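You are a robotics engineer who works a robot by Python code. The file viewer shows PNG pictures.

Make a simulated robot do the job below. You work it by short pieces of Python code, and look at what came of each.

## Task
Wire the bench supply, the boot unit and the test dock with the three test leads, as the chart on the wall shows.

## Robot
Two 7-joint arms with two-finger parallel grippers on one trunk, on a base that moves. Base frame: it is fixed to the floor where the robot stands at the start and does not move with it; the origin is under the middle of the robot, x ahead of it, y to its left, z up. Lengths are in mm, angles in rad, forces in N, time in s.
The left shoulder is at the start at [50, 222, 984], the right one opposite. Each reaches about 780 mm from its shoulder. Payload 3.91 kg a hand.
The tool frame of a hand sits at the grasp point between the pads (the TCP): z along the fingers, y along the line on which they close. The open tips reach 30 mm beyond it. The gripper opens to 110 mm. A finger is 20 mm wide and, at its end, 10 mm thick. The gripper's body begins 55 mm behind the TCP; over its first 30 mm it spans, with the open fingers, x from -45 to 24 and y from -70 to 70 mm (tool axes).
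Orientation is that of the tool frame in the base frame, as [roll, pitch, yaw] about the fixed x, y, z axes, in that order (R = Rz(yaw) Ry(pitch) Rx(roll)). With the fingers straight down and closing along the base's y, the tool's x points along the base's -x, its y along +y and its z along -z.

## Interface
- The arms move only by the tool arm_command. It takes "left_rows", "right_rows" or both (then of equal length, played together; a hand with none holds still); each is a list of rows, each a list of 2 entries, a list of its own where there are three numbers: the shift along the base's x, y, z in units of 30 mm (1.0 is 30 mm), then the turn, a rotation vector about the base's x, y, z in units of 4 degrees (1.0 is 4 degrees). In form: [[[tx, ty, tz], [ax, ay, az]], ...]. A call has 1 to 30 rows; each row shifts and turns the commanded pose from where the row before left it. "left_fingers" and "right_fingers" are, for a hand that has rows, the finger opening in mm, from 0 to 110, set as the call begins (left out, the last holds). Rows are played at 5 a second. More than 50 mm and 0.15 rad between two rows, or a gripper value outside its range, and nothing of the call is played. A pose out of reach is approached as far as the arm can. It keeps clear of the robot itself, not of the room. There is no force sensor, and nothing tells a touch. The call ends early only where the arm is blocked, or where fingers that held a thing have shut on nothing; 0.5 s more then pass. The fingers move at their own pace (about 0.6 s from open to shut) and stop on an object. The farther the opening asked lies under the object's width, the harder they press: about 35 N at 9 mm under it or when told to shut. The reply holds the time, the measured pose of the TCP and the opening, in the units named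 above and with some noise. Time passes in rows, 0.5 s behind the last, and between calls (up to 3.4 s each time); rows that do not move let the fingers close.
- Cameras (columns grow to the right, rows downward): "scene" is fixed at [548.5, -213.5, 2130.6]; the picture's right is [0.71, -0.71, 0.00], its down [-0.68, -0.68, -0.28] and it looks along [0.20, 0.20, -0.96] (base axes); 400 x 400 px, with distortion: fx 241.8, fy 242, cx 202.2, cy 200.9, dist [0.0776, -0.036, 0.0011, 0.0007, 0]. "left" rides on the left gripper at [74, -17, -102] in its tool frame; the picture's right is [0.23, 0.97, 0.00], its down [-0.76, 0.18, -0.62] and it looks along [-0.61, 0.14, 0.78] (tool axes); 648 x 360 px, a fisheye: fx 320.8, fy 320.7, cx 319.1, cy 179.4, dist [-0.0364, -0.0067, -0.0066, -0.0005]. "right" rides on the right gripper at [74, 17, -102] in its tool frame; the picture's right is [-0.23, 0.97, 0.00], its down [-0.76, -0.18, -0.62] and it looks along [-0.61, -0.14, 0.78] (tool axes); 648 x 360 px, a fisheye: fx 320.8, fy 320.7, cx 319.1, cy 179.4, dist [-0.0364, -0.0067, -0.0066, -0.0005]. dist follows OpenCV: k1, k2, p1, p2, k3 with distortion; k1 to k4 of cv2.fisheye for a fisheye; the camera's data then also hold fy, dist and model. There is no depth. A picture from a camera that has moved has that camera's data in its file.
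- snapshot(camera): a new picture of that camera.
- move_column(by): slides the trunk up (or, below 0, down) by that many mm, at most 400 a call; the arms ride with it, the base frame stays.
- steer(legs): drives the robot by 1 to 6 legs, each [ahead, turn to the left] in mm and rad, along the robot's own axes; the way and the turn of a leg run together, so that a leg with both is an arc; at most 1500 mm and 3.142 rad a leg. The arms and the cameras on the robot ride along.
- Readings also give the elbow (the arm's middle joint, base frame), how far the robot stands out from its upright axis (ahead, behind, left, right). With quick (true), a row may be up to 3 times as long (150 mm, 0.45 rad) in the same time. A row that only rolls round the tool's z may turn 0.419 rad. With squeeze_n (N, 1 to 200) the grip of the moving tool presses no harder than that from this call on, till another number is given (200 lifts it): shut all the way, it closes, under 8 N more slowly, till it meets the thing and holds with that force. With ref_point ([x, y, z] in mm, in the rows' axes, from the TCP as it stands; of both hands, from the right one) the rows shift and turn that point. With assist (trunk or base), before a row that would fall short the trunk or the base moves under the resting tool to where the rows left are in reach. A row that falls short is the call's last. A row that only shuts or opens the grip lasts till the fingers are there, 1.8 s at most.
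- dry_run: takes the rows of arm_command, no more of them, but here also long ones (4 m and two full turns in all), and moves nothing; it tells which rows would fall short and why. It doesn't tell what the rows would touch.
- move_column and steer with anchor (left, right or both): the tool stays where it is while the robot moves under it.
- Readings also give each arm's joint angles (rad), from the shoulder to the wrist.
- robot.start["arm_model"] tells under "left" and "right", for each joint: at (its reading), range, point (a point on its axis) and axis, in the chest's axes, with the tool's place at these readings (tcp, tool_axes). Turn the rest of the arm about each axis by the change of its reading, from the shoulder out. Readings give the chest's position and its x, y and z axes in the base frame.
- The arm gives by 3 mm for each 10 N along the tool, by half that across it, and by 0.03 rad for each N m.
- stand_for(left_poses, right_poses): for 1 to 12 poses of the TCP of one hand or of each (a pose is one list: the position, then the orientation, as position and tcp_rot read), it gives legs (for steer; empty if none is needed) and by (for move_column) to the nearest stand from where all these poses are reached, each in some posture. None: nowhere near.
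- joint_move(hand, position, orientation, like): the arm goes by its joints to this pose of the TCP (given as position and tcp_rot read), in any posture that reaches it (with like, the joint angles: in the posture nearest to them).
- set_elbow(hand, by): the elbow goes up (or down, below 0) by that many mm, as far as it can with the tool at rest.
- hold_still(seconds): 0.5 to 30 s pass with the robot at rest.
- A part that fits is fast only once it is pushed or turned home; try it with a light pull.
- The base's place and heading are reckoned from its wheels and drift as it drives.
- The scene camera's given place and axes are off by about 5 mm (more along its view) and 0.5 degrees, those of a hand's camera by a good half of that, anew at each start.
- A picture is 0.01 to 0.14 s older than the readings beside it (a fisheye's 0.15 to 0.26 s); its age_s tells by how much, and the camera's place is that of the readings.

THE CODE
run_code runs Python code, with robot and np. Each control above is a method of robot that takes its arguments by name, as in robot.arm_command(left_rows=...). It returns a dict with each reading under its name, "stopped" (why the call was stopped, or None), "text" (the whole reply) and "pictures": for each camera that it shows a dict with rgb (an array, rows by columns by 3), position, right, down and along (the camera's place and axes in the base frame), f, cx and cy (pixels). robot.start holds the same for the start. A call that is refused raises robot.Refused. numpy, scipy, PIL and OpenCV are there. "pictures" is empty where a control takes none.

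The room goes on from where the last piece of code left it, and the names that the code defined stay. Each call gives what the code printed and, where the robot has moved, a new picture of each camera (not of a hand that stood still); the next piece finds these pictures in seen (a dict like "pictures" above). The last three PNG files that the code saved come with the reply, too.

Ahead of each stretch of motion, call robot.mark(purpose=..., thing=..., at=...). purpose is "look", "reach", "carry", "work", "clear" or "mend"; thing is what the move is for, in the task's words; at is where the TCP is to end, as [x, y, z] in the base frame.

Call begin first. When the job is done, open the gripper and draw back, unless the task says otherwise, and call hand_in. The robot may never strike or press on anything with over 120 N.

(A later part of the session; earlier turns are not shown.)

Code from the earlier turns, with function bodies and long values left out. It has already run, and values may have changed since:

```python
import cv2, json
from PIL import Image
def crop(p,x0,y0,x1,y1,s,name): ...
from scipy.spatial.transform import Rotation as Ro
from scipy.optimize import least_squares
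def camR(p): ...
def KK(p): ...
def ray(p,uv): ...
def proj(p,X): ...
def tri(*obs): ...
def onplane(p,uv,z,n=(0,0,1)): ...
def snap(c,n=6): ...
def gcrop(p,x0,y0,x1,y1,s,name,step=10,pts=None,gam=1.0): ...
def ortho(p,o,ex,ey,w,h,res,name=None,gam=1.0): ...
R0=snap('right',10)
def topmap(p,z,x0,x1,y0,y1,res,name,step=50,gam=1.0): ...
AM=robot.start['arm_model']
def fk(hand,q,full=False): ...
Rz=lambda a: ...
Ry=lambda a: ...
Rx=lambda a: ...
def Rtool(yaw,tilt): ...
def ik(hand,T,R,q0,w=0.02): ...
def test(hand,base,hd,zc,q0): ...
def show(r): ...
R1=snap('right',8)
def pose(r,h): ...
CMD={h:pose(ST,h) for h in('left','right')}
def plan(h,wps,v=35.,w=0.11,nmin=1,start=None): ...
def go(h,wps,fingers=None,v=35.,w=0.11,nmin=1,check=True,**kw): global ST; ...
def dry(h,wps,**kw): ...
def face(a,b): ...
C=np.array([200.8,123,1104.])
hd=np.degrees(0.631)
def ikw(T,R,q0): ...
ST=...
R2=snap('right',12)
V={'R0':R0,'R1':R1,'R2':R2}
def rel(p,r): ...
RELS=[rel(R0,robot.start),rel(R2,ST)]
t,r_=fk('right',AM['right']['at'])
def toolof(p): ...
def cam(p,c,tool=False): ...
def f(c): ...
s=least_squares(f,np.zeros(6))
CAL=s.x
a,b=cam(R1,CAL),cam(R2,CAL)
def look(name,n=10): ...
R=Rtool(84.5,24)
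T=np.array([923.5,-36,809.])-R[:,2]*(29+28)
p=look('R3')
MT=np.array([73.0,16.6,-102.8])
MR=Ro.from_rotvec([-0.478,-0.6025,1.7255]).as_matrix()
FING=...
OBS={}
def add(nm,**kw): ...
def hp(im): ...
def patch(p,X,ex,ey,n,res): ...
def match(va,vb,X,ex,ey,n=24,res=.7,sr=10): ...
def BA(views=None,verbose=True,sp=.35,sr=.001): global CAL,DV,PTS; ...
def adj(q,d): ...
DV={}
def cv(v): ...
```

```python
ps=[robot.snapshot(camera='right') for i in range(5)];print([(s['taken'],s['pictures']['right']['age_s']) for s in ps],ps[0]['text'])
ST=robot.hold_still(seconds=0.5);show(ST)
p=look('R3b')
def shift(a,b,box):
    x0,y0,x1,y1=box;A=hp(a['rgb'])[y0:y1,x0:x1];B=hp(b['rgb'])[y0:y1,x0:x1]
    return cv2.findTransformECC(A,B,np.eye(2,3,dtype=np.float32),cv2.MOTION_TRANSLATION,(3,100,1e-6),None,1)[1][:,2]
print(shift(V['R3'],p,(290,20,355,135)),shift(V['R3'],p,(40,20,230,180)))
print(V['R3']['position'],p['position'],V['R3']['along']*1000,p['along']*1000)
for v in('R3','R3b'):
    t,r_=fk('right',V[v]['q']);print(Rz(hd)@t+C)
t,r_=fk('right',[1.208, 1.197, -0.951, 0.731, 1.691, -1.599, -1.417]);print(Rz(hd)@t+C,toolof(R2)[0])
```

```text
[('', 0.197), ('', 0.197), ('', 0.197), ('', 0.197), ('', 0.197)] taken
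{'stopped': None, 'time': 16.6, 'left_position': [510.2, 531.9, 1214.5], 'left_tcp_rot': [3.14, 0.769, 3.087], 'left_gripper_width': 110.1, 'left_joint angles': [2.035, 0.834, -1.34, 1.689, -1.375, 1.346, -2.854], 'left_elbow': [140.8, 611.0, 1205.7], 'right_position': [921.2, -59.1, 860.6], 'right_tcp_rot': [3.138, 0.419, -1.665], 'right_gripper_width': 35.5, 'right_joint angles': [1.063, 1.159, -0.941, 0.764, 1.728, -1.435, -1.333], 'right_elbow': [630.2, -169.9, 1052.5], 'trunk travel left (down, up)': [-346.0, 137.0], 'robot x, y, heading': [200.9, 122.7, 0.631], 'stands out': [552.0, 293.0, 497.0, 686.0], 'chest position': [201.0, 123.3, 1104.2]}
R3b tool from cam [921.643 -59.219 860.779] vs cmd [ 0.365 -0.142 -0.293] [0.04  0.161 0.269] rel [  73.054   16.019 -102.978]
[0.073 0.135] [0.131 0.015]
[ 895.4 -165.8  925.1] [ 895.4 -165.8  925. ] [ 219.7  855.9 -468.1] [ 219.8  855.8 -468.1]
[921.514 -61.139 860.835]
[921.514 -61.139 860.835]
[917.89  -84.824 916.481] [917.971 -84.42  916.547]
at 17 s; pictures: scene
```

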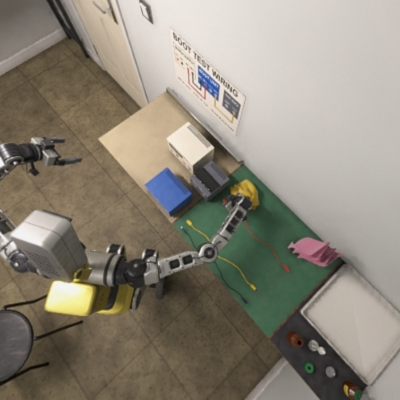

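```python
add('dockc',R3=(444.2,137.4))
add('yp1',R3=(601,90));add('yp2',R3=(611.6,89.5));add('yp3',R3=(602.3,108));add('yp4',R3=(591,109.5))
def automatch(va,vb,Xs,ex,ey,tag,thr=.85,sig=.3,**kw):
    n=0
    for i,X in enumerate(Xs):
        k=f'_{tag}{va}_{i}'
        m=match(va,vb,X,ex,ey,**kw)
        if m and m[0]>thr and m[4][0]>.2*m[4][1]:
            if k in OBS and np.linalg.norm(np.array(OBS[k][va][:2])-m[1])>.02: k+=vb
            add(k,**{va:(*m[1],sig),vb:(*m[2],sig)});n+=1
    print(va,vb,'matches',n)
automatch('R2','R3',[(x,y,803) for x in range(735,880,35) for y in (-45,-25,-5)],(1,0,0),(0,1,0),'mat',res=.9)
add('s4m',R0=(576.7,240.4),R1=(335.3,168.7));add('s4p',R0=(588.3,236.4),R1=(357.3,178));add('s12m',R0=(602,231),R1=(384.2,189.3));add('s12p',R0=(611.3,227.6),R1=(403.2,197.5))
add('bluebl',R0=(618,223),R1=(402.5,162.5))
BA(sp=.6,sr=.002);print(DV)
print([PTS[k] for k in PTS if k.startswith('_mat')])
q=cv('R3');T0,R0_=q['position'],camR(q)
def intool(v,X):
    q=cv(v);c=cam(R2,CAL,True);return (np.array(X)-q['position'])@camR(q)@camR(c).T+c['position']
pc=np.array([PTS['rp%d'%i] for i in(1,2,3,4)]);print(intool('R3',pc))
b=cam(V['R3'],CAL)
for z in (810,812,814):
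    c=np.array([onplane(b,OBS['rp%d'%i]['R3'][:2],z) for i in(1,2,3,4)]);d=c[2]+c[3]-c[0]-c[1]
    print(z,c.mean(0),np.linalg.norm(d)/2,np.linalg.norm(c[0]-c[1]),np.linalg.norm(c[2]-c[3]),np.degrees(np.arctan2(d[1],d[0])))
```

```text
R2 R3 matches 8
CAL [-0.415 -3.227 -1.322] [ 0.185  0.024 -0.22 ] sd [0.479 0.483 0.614] [0.15  0.185 0.145] dz 0.009417210335440766 rms 0.5638471896098906
dockc [853.165  37.193 805.728] [0.743 1.341 1.232] {'R1': 0.0, 'R2': 0.2, 'R3': 0.1}
rp1 [927.251 -51.662 814.147] [0.716 1.737 1.903] {'R2': 0.2, 'R3': 0.1, 'R1': 0.4}
rp2 [915.917 -48.623 812.192] [0.657 1.771 1.924] {'R2': 0.7, 'R3': 0.5, 'R1': 0.5}
rp3 [917.945 -21.237 812.302] [0.661 1.836 1.72 ] {'R2': 0.1, 'R3': 0.1, 'R1': 0.1}
rp4 [930.431 -23.058 813.239] [0.706 1.564 1.516] {'R2': 0.2, 'R3': 0.2, 'R1': 0.7}
rpin [924.937  -8.786 807.907] [0.797 1.422 1.505] {'R1': 0.2, 'R2': 1.1, 'R3': 1.0}
yp1 [705.337  10.435 809.709] [1.066 1.112 1.124] {'R1': 0.1, 'R2': 0.5, 'R3': 0.3}
yp2 [687.63   11.812 809.442] [1.138 1.125 1.148] {'R1': 0.6, 'R2': 0.2, 'R3': 0.3}
yp3 [686.875  39.459 809.427] [1.1   1.149 1.193] {'R1': 0.2, 'R2': 0.3, 'R3': 0.2}
yp4 [705.221  38.069 809.402] [1.112 1.157 1.18 ] {'R1': 0.7, 'R2': 0.4, 'R3': 0.3}
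s4m [916.579 240.084 838.207] [5.76  3.125 8.136] {'R0': 0.2, 'R1': 0.2}
s4p [919.34  287.873 838.933] [5.852 3.879 8.134] {'R0': 0.1, 'R1': 0.1}
s12m [923.337 351.157 838.62 ] [6.031 4.946 8.2  ] {'R0': 0.1, 'R1': 0.0}
s12p [926.063 398.822 839.884] [6.195 5.803 8.259] {'R0': 0.1, 'R1': 0.1}
bluebl [821.334 316.998 896.389] [4.103 4.225 6.958] {'R0': 0.4, 'R1': 0.3}
{'R0': array([ 5.409, -1.159, -0.025, -0.   ,  0.   , -0.007]), 'R1': array([ 0.   ,  0.084,  0.007,  0.   , -0.   , -0.   ]), 'R2': array([-0.01 , -0.627, -0.325, -0.003, -0.002,  0.003]), 'R3': array([-0.009,  0.519,  0.358,  0.002,  0.002, -0.002])}
[array([735.006, -25.711, 801.123]), array([734.448,  -5.06 , 800.441]), array([769.674, -25.388, 800.786]), array([770.443,  -6.375, 801.752]), array([804.451, -24.788, 800.267]), array([840.109, -45.411, 801.258]), array([839.736, -25.529, 801.006]), array([874.92 , -45.047, 800.714])]
[[ 12.559  -5.223  46.147]
 [ 11.583   6.332  48.8  ]
 [-13.515   6.853  59.932]
 [-13.329  -5.742  58.744]]
810 [923.575 -34.182 810.   ] 28.098246124890764 11.84914927621176 12.85766101793495 85.30554596351134
812 [923.146 -36.45  812.   ] 27.61573372496125 11.645671755622935 12.63686499929138 85.30554596351156
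814 [922.717 -38.718 814.   ] 27.13322132503172 11.442194235034108 12.416068980647811 85.30554596351132
at 17 s; pictures: none, as the robot has not moved
```

```python
T,R=CMD['right'];T=T+R@np.array([1.9,0.55,29.2]);R=Rtool(85,24)
robot.mark(purpose='reach',thing='red test lead',at=T.round().tolist())
go('right',[(T,R)],v=10)
p=look('R4')
gcrop(p,270,75,390,175,9,'a.png',gam=.6)
```

```text
rows 3 stopped None pos [922.3 -49.8 834.1] err [ 0.598 -0.87   0.476] rot err [-0.034  0.192  0.145] grip 35.5 
  q [1.058, 1.131, -1.026, 0.74, 1.785, -1.367, -1.36] elbow [631.7, -161.9, 1044.6] chest [201.2, 123.8, 1103.5]
R4 tool from cam [921.365 -47.405 835.223] vs cmd [-0.337  1.526  1.599] [0.055 0.132 0.204] rel [  70.627   17.683 -102.76 ]
at 18 s; pictures: scene, right, a.png
```

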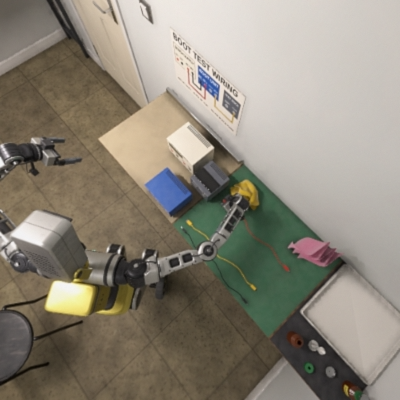

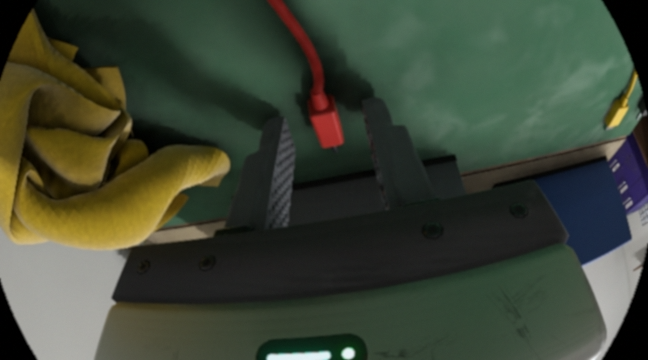

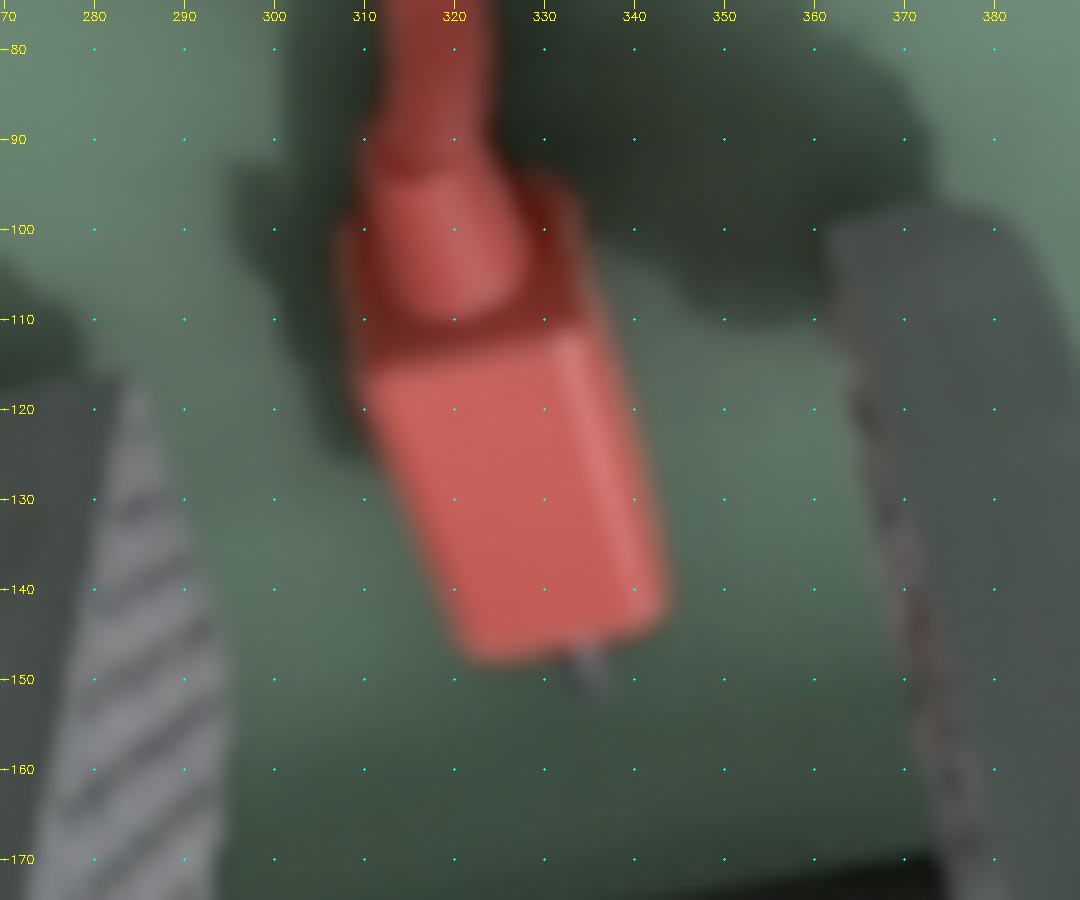

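```python
def toolcam(p):
    R=camR(p)@MR.T;return p['position']-R@MT,R
def toolof(p):
    if 'fused' in p: return p['fused']
    T,R=toolcam(p)
    if 'read' in p:
        T=.2*T+.4*p['read'][0]+.4*p['cmd'][0];R=Ro.from_matrix([R,p['read'][1]]).mean().as_matrix()
    p['fused']=(T,R);return T,R
R2['read']=(np.array([917.8,-84,916.]),Ro.from_euler('xyz',[3.139,.418,-1.589]).as_matrix());R2['cmd']=(np.array([917.148,-84.801,916.625]),Rtool(89,24))
R1['read']=R1['cmd']=(np.array([666.9,104.4,1213.3]),Ro.from_euler('xyz',[3.141,0,-2.514]).as_matrix())
R0['read']=R0['cmd']=pose(robot.start,'right')
add('rp1',R4=(308.6,116.3));add('rp2',R4=(337.2,110));add('rp3',R4=(344.7,143.7));add('rp4',R4=(321,149.2));add('rpin',R4=(335.4,152.6,1))
automatch('R3','R4',[(x,y,801) for x in range(735,880,35) for y in (-45,-20,5,30)],(1,0,0),(0,1,0),'mat',res=.9)
BA(sp=.6,sr=.0015);print(DV)
print(np.mean([PTS[k][2] for k in PTS if k.startswith('_mat')]))
pc=np.array([PTS['rp%d'%i] for i in(1,2,3,4)]);print(intool('R4',pc),intool('R4',pc).mean(0))
up=CMD['right'][1].T@[0,0,1];mt=intool('R4',[PTS[k] for k in PTS if k.startswith('_matR3')]);print('corner above mat',(np.array([10,0,30])-mt)@up)
```

```text
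R3 R4 matches 13
CAL [-0.625 -3.436 -1.528] [ 0.123  0.128 -0.264] sd [0.438 0.439 0.607] [0.133 0.166 0.143] dz -0.0036313563439045065 rms 0.6537099605492852
dockc [852.657  36.242 805.034] [0.626 1.188 1.069] {'R1': 0.1, 'R2': 0.2, 'R3': 0.2}
rp1 [926.846 -52.751 813.956] [0.571 1.467 1.526] {'R2': 0.3, 'R3': 0.3, 'R1': 0.4, 'R4': 0.4}
rp2 [915.178 -49.234 811.558] [0.503 1.496 1.54 ] {'R2': 0.3, 'R3': 1.1, 'R1': 0.3, 'R4': 0.6}
rp3 [917.638 -21.794 811.374] [0.506 1.601 1.417] {'R2': 0.3, 'R3': 0.3, 'R1': 0.4, 'R4': 0.5}
rp4 [929.913 -23.838 812.563] [0.544 1.37  1.261] {'R2': 0.3, 'R3': 0.3, 'R1': 0.7, 'R4': 0.1}
rpin [924.74   -9.769 807.404] [0.621 1.275 1.226] {'R1': 0.4, 'R2': 1.3, 'R3': 0.9, 'R4': 1.1}
yp1 [704.756   9.566 809.1  ] [0.982 0.989 0.985] {'R1': 0.1, 'R2': 0.5, 'R3': 0.4}
yp2 [687.005  10.956 808.832] [1.054 1.002 1.002] {'R1': 0.6, 'R2': 0.2, 'R3': 0.3}
yp3 [686.236  38.61  808.74 ] [1.011 1.022 1.036] {'R1': 0.2, 'R2': 0.4, 'R3': 0.3}
yp4 [704.608  37.217 808.717] [1.033 1.031 1.028] {'R1': 0.8, 'R2': 0.4, 'R3': 0.4}
s4m [917.094 239.701 836.603] [5.571 3.027 7.981] {'R0': 0.2, 'R1': 0.1}
s4p [919.942 287.654 837.293] [5.637 3.768 7.961] {'R0': 0.1, 'R1': 0.1}
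s12m [924.04  351.161 836.939] [5.781 4.806 8.006] {'R0': 0.1, 'R1': 0.0}
s12p [926.847 399.002 838.176] [5.917 5.633 8.049] {'R0': 0.1, 'R1': 0.1}
bluebl [821.944 317.043 895.068] [3.923 4.113 6.811] {'R0': 0.4, 'R1': 0.2}
{'R0': array([ 5.194, -1.207, -0.023, -0.   ,  0.   , -0.007]), 'R1': array([-0.007,  0.17 ,  0.019,  0.001, -0.   ,  0.   ]), 'R2': array([ 0.048, -1.098, -0.778, -0.003, -0.002,  0.002]), 'R3': array([ 0.04 ,  0.212, -0.186,  0.001,  0.002, -0.   ]), 'R4': array([-0.1  ,  0.469,  1.206,  0.001,  0.   , -0.001])}
795.4732731864877
[[ 12.284  -5.362  18.048]
 [ 10.984   6.557  21.293]
 [-14.097   6.444  32.693]
 [-13.693  -5.956  31.17 ]] [-1.13   0.421 25.801]
corner above mat [14.744 13.391 11.488 12.256 14.765 14.256 13.012 12.194 13.807 12.11  10.348  7.39   5.425]
at 18 s; pictures: none, as the robot has not moved
```

```python
for k in PTS:
    if k.startswith('_mat'): print(k,PTS[k],{v:(proj(cv(v),PTS[k])-o[:2]).round(2) for v,o in OBS[k].items()})
ST=robot.hold_still(seconds=0.5);p=look('R4b',16);print(shift(V['R4'],p,(290,20,355,160)),ST['right_position'])
gcrop(p,220,50,400,160,7,'a.png',gam=.55)
Image.fromarray(np.hstack([topmap(cam(V[v],CAL),801,660,1020,-110,90,.5,None,20,gam=.7) for v in('R1','R2','R3','R4b')])).save('b.png')
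```

```text
_matR2_1 [734.3   -26.404 800.422] {'R2': array([-0.01,  0.02]), 'R3': array([ 0.01, -0.02])}
_matR2_2 [733.66   -5.679 799.635] {'R2': array([ 0., -0.]), 'R3': array([-0.,  0.])}
_matR2_4 [769.05  -26.067 800.073] {'R2': array([ 0.03, -0.05]), 'R3': array([-0.03,  0.04])}
_matR2_5 [769.761  -6.991 800.947] {'R2': array([ 0.04, -0.05]), 'R3': array([-0.03,  0.04])}
_matR2_7 [803.915 -25.491 799.577] {'R2': array([ 0.03, -0.04]), 'R3': array([-0.02,  0.03])}
_matR2_9 [839.709 -46.234 800.773] {'R2': array([-0.16,  0.21]), 'R3': array([ 0.12, -0.16])}
_matR2_10 [839.323 -26.419 800.506] {'R2': array([ 0.24, -0.22]), 'R3': array([-0.18,  0.17])}
_matR2_12 [874.607 -46.407 800.835] {'R2': array([ 0.09, -0.04]), 'R3': array([-0.07,  0.04])}
_matR3_3 [719.889  47.869 789.945] {'R3': array([-0.05,  0.05]), 'R4': array([ 0.05, -0.05])}
_matR3_5 [759.271  -8.237 791.112] {'R3': array([ 0.08, -0.12]), 'R4': array([-0.08,  0.1 ])}
_matR3_6 [761.193  15.985 793.041] {'R3': array([ 0.19, -0.23]), 'R4': array([-0.18,  0.2 ])}
_matR3_7 [760.445  43.733 792.312] {'R3': array([ 0.18, -0.19]), 'R4': array([-0.18,  0.16])}
_matR3_8 [796.133 -33.68  789.6  ] {'R3': array([-0.04,  0.06]), 'R4': array([ 0.04, -0.06])}
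_matR3_9 [796.518  -7.088 790.142] {'R3': array([-0.,  0.]), 'R4': array([ 0., -0.])}
_matR3_10 [797.536  18.418 791.416] {'R3': array([-0.08,  0.09]), 'R4': array([ 0.08, -0.08])}
_matR3_11 [798.239  44.043 792.267] {'R3': array([-0.16,  0.14]), 'R4': array([ 0.15, -0.12])}
_matR3_12 [835.091 -34.037 790.446] {'R3': array([-0.45,  0.78]), 'R4': array([ 0.41, -0.55])}
_matR3_13 [835.54   -9.621 792.174] {'R3': array([ 0.09, -0.09]), 'R4': array([-0.08,  0.08])}
_matR3_14 [836.473  14.776 793.965] {'R3': array([-0.05,  0.04]), 'R4': array([ 0.05, -0.04])}
_matR3_15 [837.721  36.36  796.947] {'R3': array([ 0.14, -0.09]), 'R4': array([-0.13,  0.08])}
_matR3_19 [873.933  33.31  798.805] {'R3': array([ 0.51, -0.2 ]), 'R4': array([-0.45,  0.17])}
R4b tool from cam [921.882 -48.893 834.378] vs cmd [0.179 0.038 0.754] [0.014 0.155 0.168] rel [  70.536   17.691 -102.719]
[-0.262  2.195] [922.3, -49.7, 834.5]
at 18 s; pictures: scene, a.png, b.png
```

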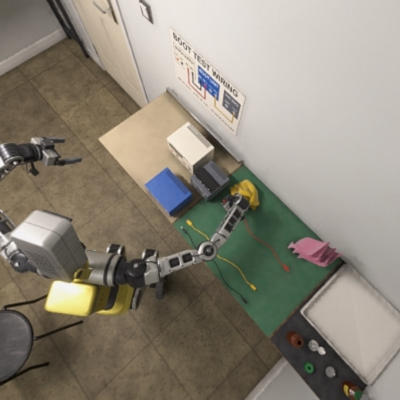

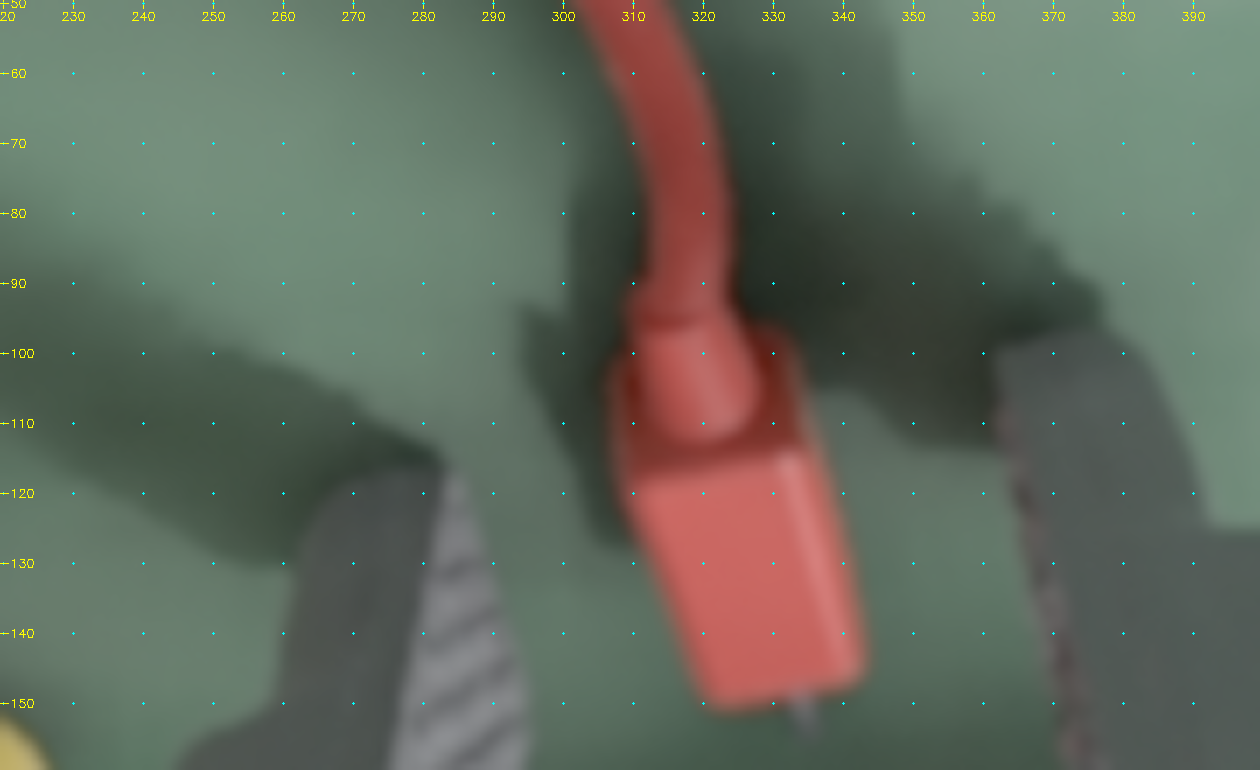

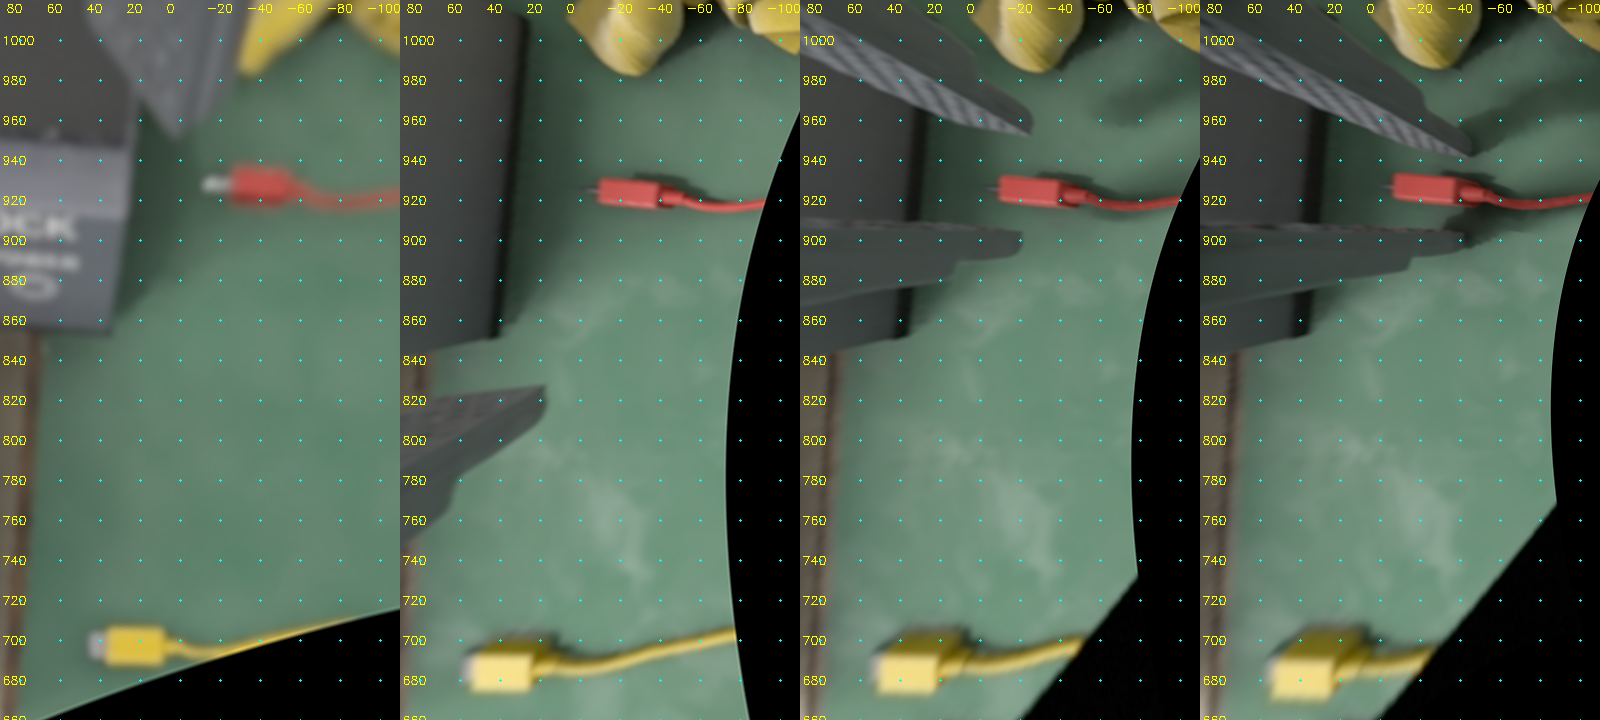

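```python
def grip(w,**kw):
    global ST
    ST=robot.arm_command(right_rows=[[[0,0,0],[0,0,0]]],right_fingers=w,**kw);print('grip',ST['right_gripper_width'],ST['stopped'],ST['right_position'])
_look=look
def look(name,n=12):
    global ST
    ST=robot.hold_still(seconds=0.5);return _look(name,n)
T,R=CMD['right'];go('right',[(T+[0,-2,1.5],R)])
grip(0)
p=look('R5')
gcrop(p,270,75,390,175,9,'a.png',gam=.6)
```

```text
rows 1 stopped None pos [922.6 -51.  835.3] err [ 0.898 -0.07   0.176] rot err [-0.034  0.192  0.145] grip 35.5 
  q [1.063, 1.129, -1.025, 0.73, 1.784, -1.372, -1.365] elbow [631.2, -159.2, 1042.8] chest [201.1, 123.8, 1103.4]
grip 10.4 None [922.6, -51.1, 835.3]
R5 tool from cam [922.081 -51.215 835.343] vs cmd [ 0.379 -0.284  0.219] [0.01  0.113 0.167] rel [  74.148   17.376 -103.668]
at 20 s; pictures: scene, right, a.png
```

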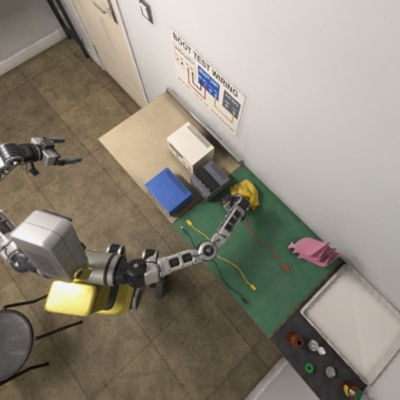

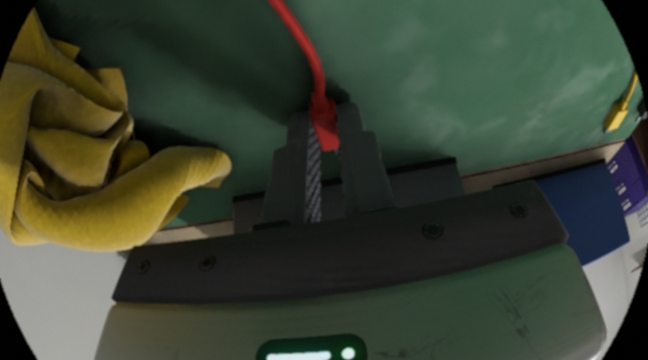

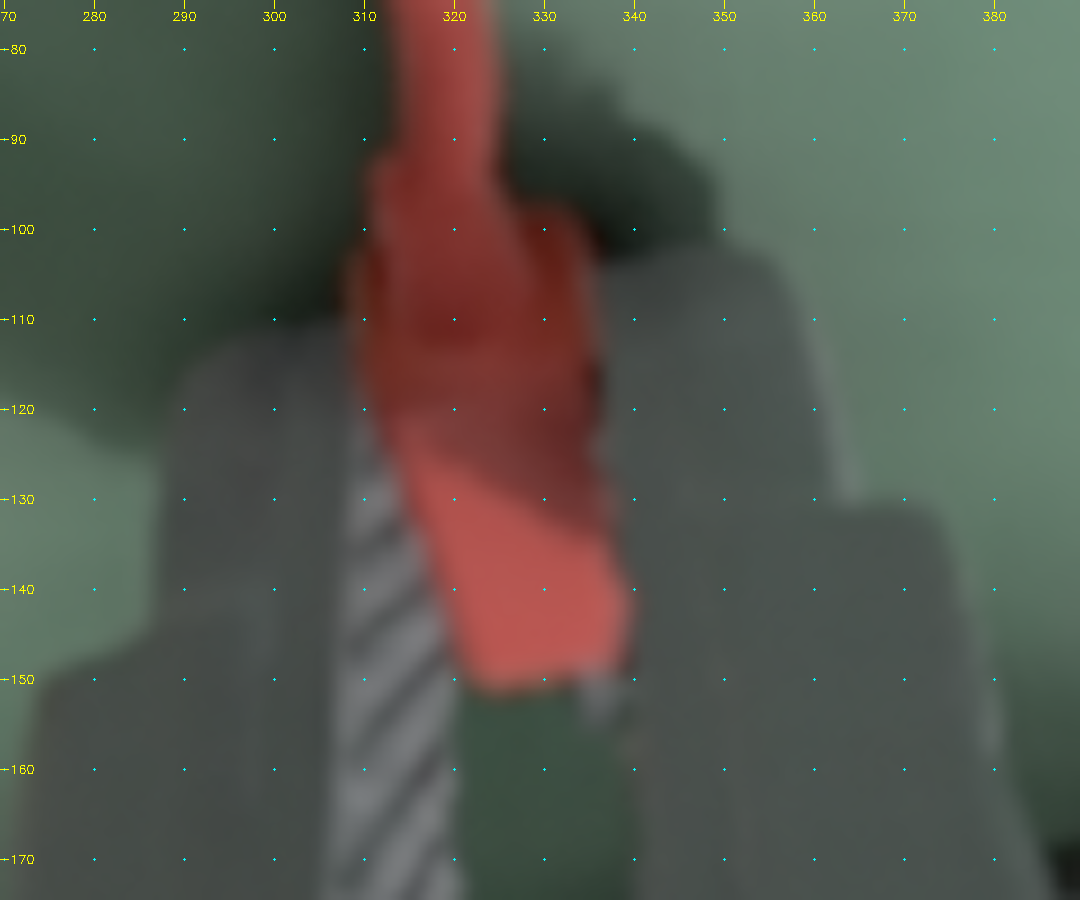

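```python
PC=np.array([-1.0,0,30.0])
def W(X,yaw,tilt,pc=None):
    R=Rtool(yaw,tilt);return np.array(X,float)-R@(PC if pc is None else pc),R
def safe_go(wp,fingers=None,**kw):
    rows,end=plan('right',wp,**{k:v for k,v in kw.items() if k in('v','w','nmin')});t=robot.dry_run(right_rows=rows)['text']
    if 'every row' not in t: raise RuntimeError(t)
    return go('right',wp,fingers,**kw)
wp=[W((905,-40,865),80,24),W((850,10,930),55,24),W((850,120,935),22,24),W((862,225,922),-3.4,24)]
robot.mark(purpose='carry',thing='red test lead',at=wp[-1][0].round().tolist())
safe_go(wp,v=30)
p=look('R6')
gcrop(p,260,20,560,220,4.5,'a.png',gam=.8,step=20)
```

```text
rows 18 stopped None pos [848.7 226.2 950.4] err [-0.207  0.422  1.4  ] rot err [ 0.065 -0.298 -0.149] grip 10.4 
  q [1.311, 0.689, -1.087, 1.4, 0.897, -1.714, 1.234] elbow [666.1, -30.1, 1052.3] chest [200.2, 124.8, 1103.1]
R6 tool from cam [848.587 226.299 949.737] vs cmd [-0.321  0.522  0.737] [-0.07  -0.101  0.058] rel [  73.891   17.28  -102.114]
at 24 s; pictures: scene, right, a.png
```

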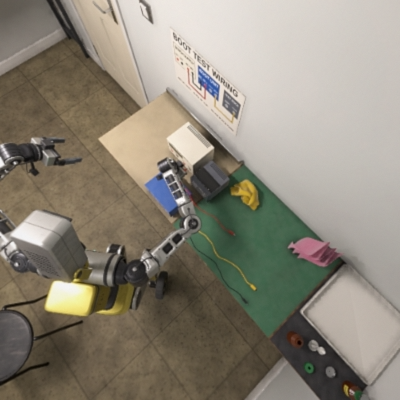

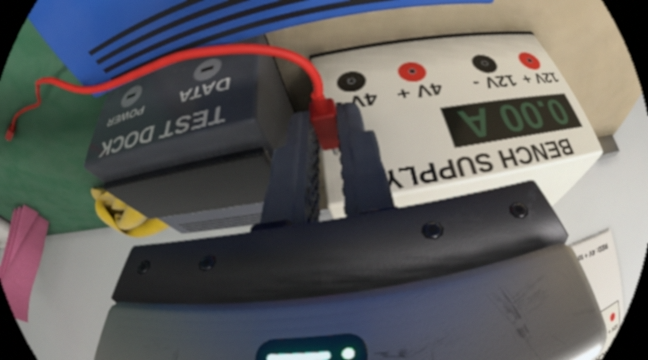

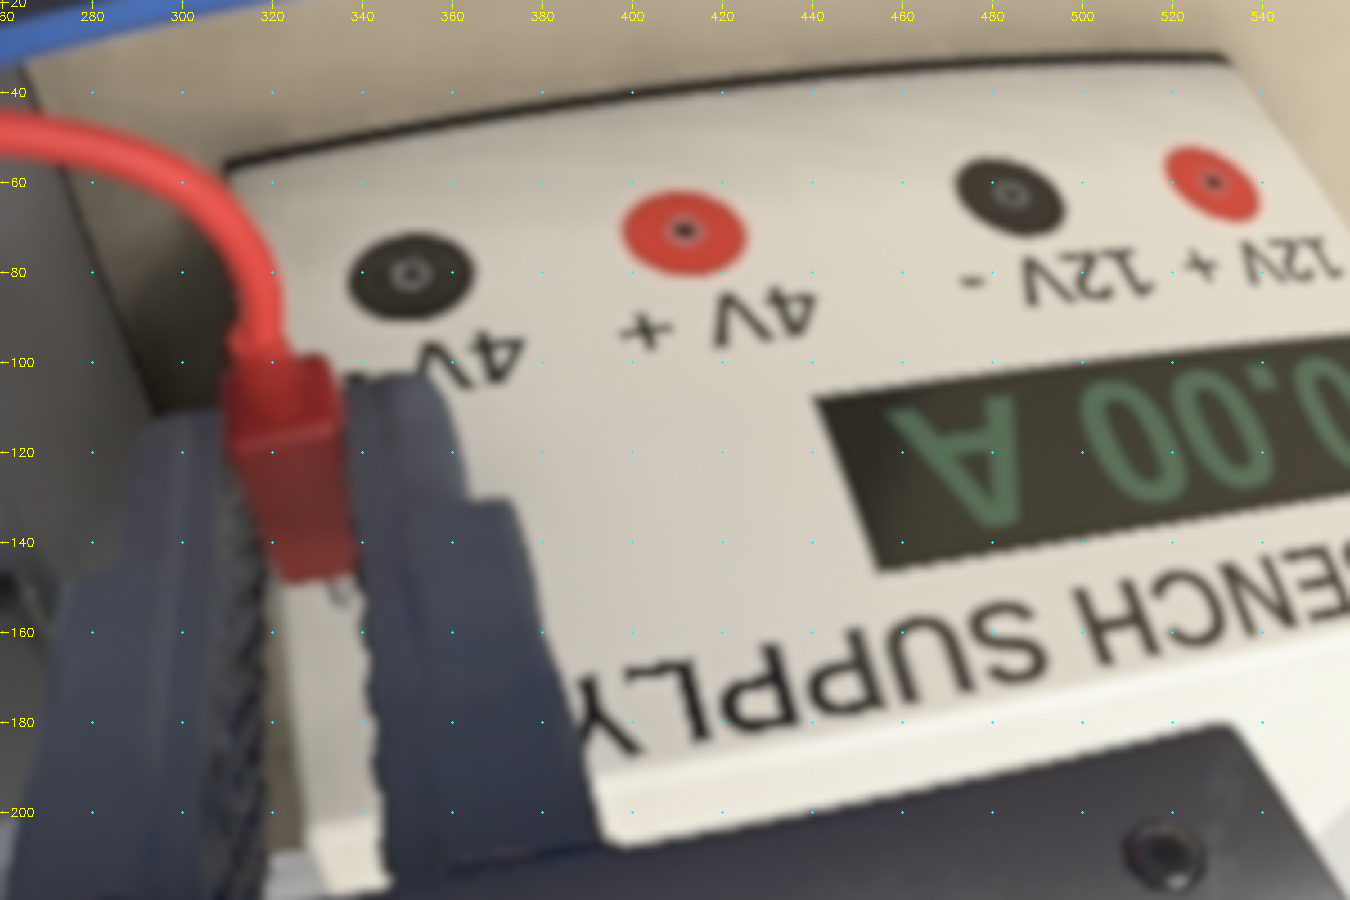

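```python
def drop(v):
    for k in list(OBS):
        OBS[k].pop(v,None)
        if len(OBS[k])<2 and k.startswith('_'): del OBS[k]
drop('R4');drop('R0')
add('rp1',R4b=(308.0,118.7));add('rp2',R4b=(337.0,112.6));add('rp3',R4b=(344.3,146.7));add('rp4',R4b=(320.3,152.2));add('rpin',R4b=(335.3,155.6,1))
automatch('R3','R4b',[(x,y,802) for x in range(735,880,35) for y in (-45,-20,5,30)],(1,0,0),(0,1,0),'mat',res=.9)
add('s4m',R6=(350.8,80.4));add('s4p',R6=(411.6,70.8));add('s12m',R6=(484.1,62.8));add('s12p',R6=(529,59.8))
add('supbr',R1=(321,152),R6=(309,58));add('supbl',R1=(409.5,189.8),R6=(532.3,33.3));add('disp1',R1=(364,193.7),R6=(439.8,107.8))
add('dpow',R1=(260,112.2),R6=(132,96.5,1));add('ddat',R1=(298,129.2),R6=(207.5,69.5,1))
BA(sp=.6,sr=.0015);print(DV)
print([round(PTS[k][2],1) for k in PTS if k.startswith('_mat')])
def strip(vs,box,s,name,gam=.7,pts=None):
    o=[]
    for v in vs:
        q=cam(V[v],CAL,True);gcrop(q,*box,s,'_t.png',gam=gam,pts=pts);o.append(np.array(Image.open('_t.png')))
    import os;os.remove('_t.png');Image.fromarray(np.hstack(o)).save(name)
strip(['R4b','R5','R6'],(300,88,352,165),10,'a.png')
gcrop(V['R6'],80,40,260,190,6,'b.png',gam=.7)
```

```text
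R3 R4b matches 13
CAL [-0.201 -3.181 -1.325] [ 0.179 -0.057 -0.161] sd [0.42  0.411 0.591] [0.132 0.157 0.126] dz -0.038778390050375075 rms 0.6131274509616421
dockc [853.372  36.569 806.046] [0.566 1.042 0.938] {'R1': 0.2, 'R2': 0.2, 'R3': 0.2}
rp1 [927.261 -52.178 814.167] [0.55  1.335 1.357] {'R2': 0.3, 'R3': 0.4, 'R1': 0.4, 'R4b': 0.4}
rp2 [915.479 -48.801 812.037] [0.494 1.376 1.378] {'R2': 0.2, 'R3': 1.3, 'R1': 0.1, 'R4b': 0.8}
rp3 [918.001 -22.023 812.64 ] [0.485 1.454 1.245] {'R2': 0.3, 'R3': 0.2, 'R1': 0.2, 'R4b': 0.4}
rp4 [930.304 -23.951 813.7  ] [0.521 1.225 1.096] {'R2': 0.3, 'R3': 0.3, 'R1': 0.9, 'R4b': 0.1}
rpin [925.168  -9.582 808.525] [0.586 1.111 1.061] {'R1': 0.2, 'R2': 1.5, 'R3': 0.5, 'R4b': 0.8}
yp1 [705.641  10.284 809.92 ] [0.895 0.915 0.904] {'R1': 0.1, 'R2': 0.5, 'R3': 0.4}
yp2 [687.921  11.719 809.645] [0.965 0.929 0.925] {'R1': 0.6, 'R2': 0.2, 'R3': 0.3}
yp3 [687.206  39.349 809.649] [0.91  0.943 0.962] {'R1': 0.2, 'R2': 0.4, 'R3': 0.3}
yp4 [705.545  37.912 809.629] [0.937 0.948 0.946] {'R1': 0.8, 'R2': 0.5, 'R3': 0.4}
s4m [915.026 238.461 842.913] [2.367 0.725 2.473] {'R1': 0.1, 'R6': 0.0}
s4p [918.227 285.982 843.096] [3.118 1.132 3.176] {'R1': 0.0, 'R6': 0.0}
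s12m [922.567 349.087 843.051] [4.199 2.588 4.173] {'R1': 0.2, 'R6': 0.1}
s12p [927.153 397.88  841.488] [4.328 3.591 4.25 ] {'R1': 0.1, 'R6': 0.0}
supbr [912.75  208.788 807.246] [2.134 0.788 2.644] {'R1': 0.1, 'R6': 0.0}
supbl [924.203 421.06  809.996] [5.316 5.067 6.153] {'R1': 0.3, 'R6': 0.1}
disp1 [919.277 296.05  882.313] [2.883 1.161 2.351] {'R1': 0.2, 'R6': 0.1}
dpow [857.079  74.265 843.274] [1.305 1.06  1.858] {'R1': 0.4, 'R6': 0.8}
ddat [863.992 145.104 842.599] [1.445 0.919 1.989] {'R1': 0.3, 'R6': 0.5}
{'R1': array([ 0.021,  0.223,  0.107,  0.001, -0.   ,  0.   ]), 'R2': array([ 0.221, -0.897, -0.607, -0.002, -0.002,  0.002]), 'R3': array([ 0.26 ,  0.429,  0.249,  0.001,  0.002, -0.001]), 'R4b': array([-0.122,  0.354,  0.553,  0.   ,  0.   , -0.   ]), 'R6': array([-0.39 , -0.249, -0.322, -0.   ,  0.001, -0.001])}
[np.float64(801.1), np.float64(800.4), np.float64(800.8), np.float64(801.8), np.float64(800.3), np.float64(801.4), np.float64(801.2), np.float64(801.3), np.float64(798.5), np.float64(798.7), np.float64(798.9), np.float64(798.7), np.float64(798.7), np.float64(798.4), np.float64(798.4), np.float64(798.8), np.float64(799.4), np.float64(798.3), np.float64(798.8), np.float64(801.1), np.float64(803.3)]
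at 24 s; pictures: a.png, b.png
```

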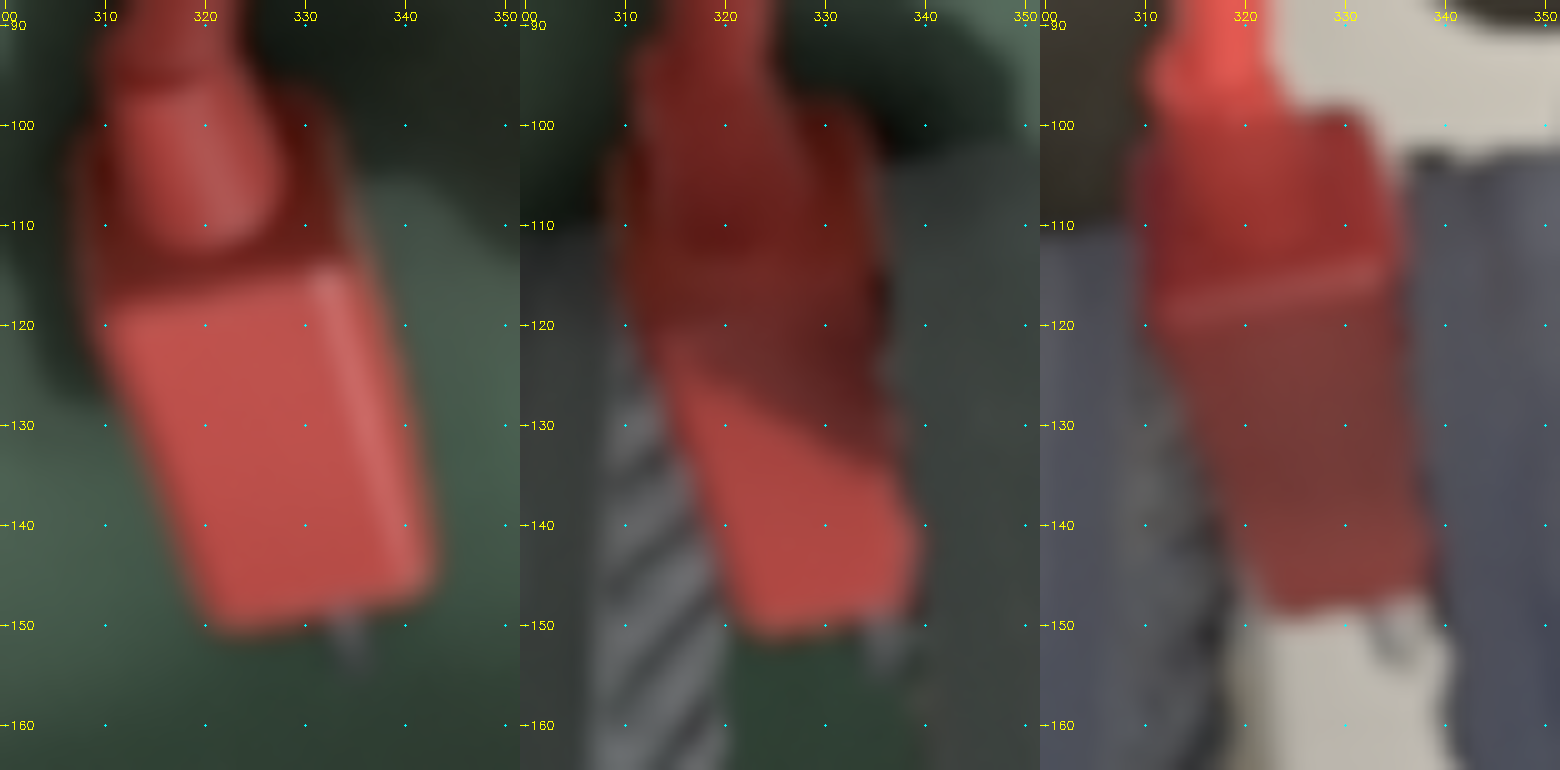

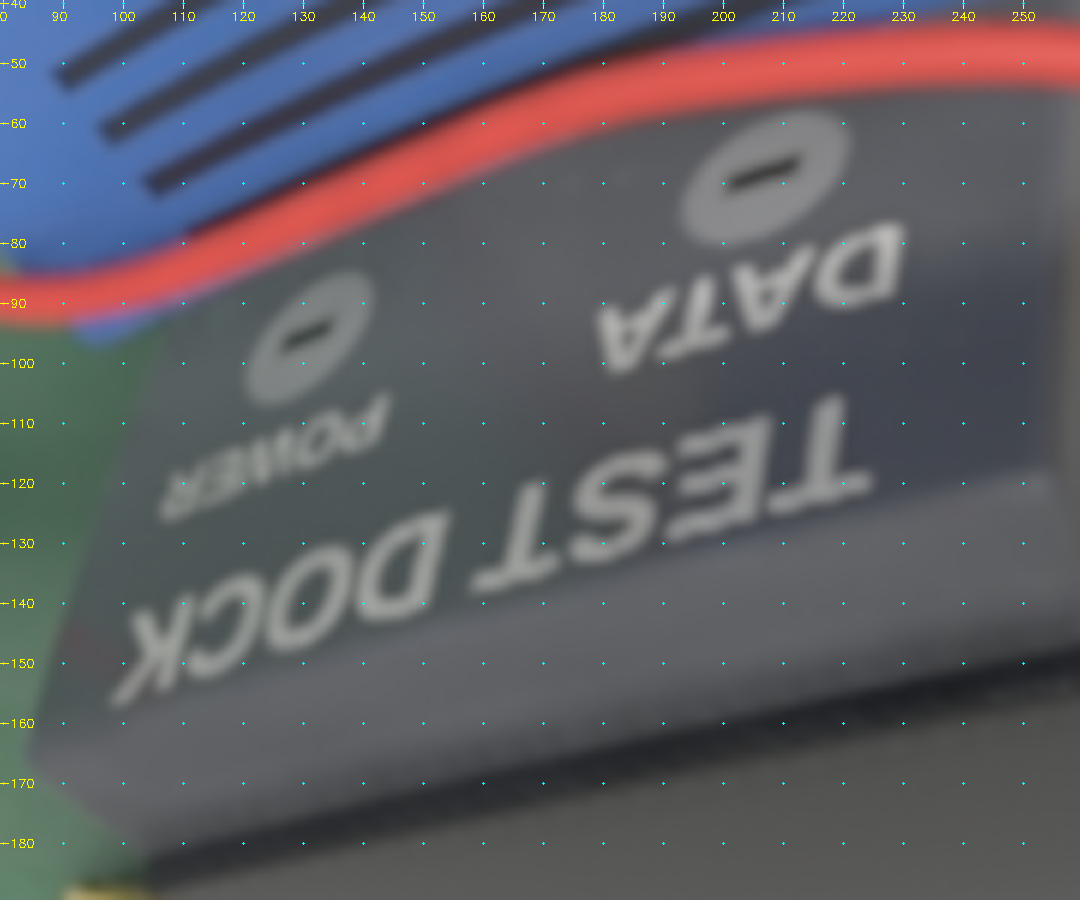

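```python
add('dpow',R6=(131,95.8));add('ddat',R6=(207,69))
q=cv('R6');SS=np.array([onplane(q,OBS[k]['R6'][:2],843) for k in('s4m','s4p','s12m','s12p')]);print(SS);face(SS[0],SS[3])
def axes(tilt): 
    R=Rtool(0,tilt);return R.T@[1,0,0],R.T@[0,1,0],R.T@[0,0,1]
def boxpts(pc,tilt,L=28,Wd=12,H=12,pin=14):
    a,l,u=axes(tilt)
    return np.array([pc+a*sa*L/2+l*sl*Wd/2+u*su*H/2 for sa,sl,su in[(-1,-1,1),(-1,1,1),(1,1,1),(1,-1,1),(-1,-1,-1),(-1,1,-1)]]+[pc+a*(L/2+pin)])
tc=cam(R2,CAL,True);a_,l_,u_=axes(24)
ob=np.array([(308.0,118.7),(336.3,112.8),(344.3,146.7),(320.3,152.2),(306.3,100.8),(332.6,95.3)])
s=least_squares(lambda x:np.r_[(proj(tc,boxpts(x[:3],x[3],x[4]))[:6]-ob).ravel(),(x[3]-24)/1],[0,0,30,24,28]);print(s.x,s.fun,'corner above bottom',(np.array([10,0,30])-s.x[:3])@u_+6,proj(tc,boxpts(s.x[:3],s.x[3],s.x[4]))[6])
```

```text
[[914.981 238.482 843.   ]
 [918.334 286.011 843.   ]
 [922.647 349.212 843.   ]
 [925.528 396.523 843.   ]]
yaw -3.81786222165495
[-0.021 -0.269 30.834 23.265 26.667] [ 0.419  0.835 -0.933  1.3   -0.017  0.423  0.598 -0.663  0.371 -1.121 -0.357 -0.935 -0.735] corner above bottom 2.6862584648295695 [335.783 153.881]
at 24 s; pictures: none, as the robot has not moved
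```

```python
def tip_from(uv,tilt,h):
    a,l,u=axes(tilt);tc=cam(R2,CAL,True);return onplane(tc,uv,np.array([10,0,30])@u+h,u)
TIP=tip_from((335.6,153.0),24,4.3);print(TIP)
def nrm(yaw): return Rz(yaw)@np.array([1.,0,0])
ys=-3.8;sk=SS[1]
wp=[W(sk-nrm(ys)*18+[0,-6,38],ys,24,TIP),W(sk-nrm(ys)*9+[0,0,1],ys,24,TIP)]
robot.mark(purpose='carry',thing='red test lead to supply 4V+',at=wp[-1][0].round().tolist())
safe_go(wp,v=18)
p=look('R7')
gcrop(p,200,90,560,220,4,'a.png',gam=.8,step=20);strip(['R7'],(305,125,365,185),14,'b.png')
```

```text
[-23.625  -0.124  40.264]
rows 9 stopped None pos [871.5 288.4 872.6] err [ 0.014 -0.847  1.426] rot err [-0.233  0.123 -0.065] grip 10.4 
  q [1.281, 0.438, -1.178, 0.997, 0.817, -1.491, 1.192] elbow [650.5, 42.9, 1031.7] chest [200.3, 125.0, 1102.9]
R7 tool from cam [871.382 289.044 872.06 ] vs cmd [-0.104 -0.203  0.887] [-0.195  0.067 -0.016] rel [  73.325   18.259 -102.527]
at 27 s; pictures: scene, right, a.png, b.png
```

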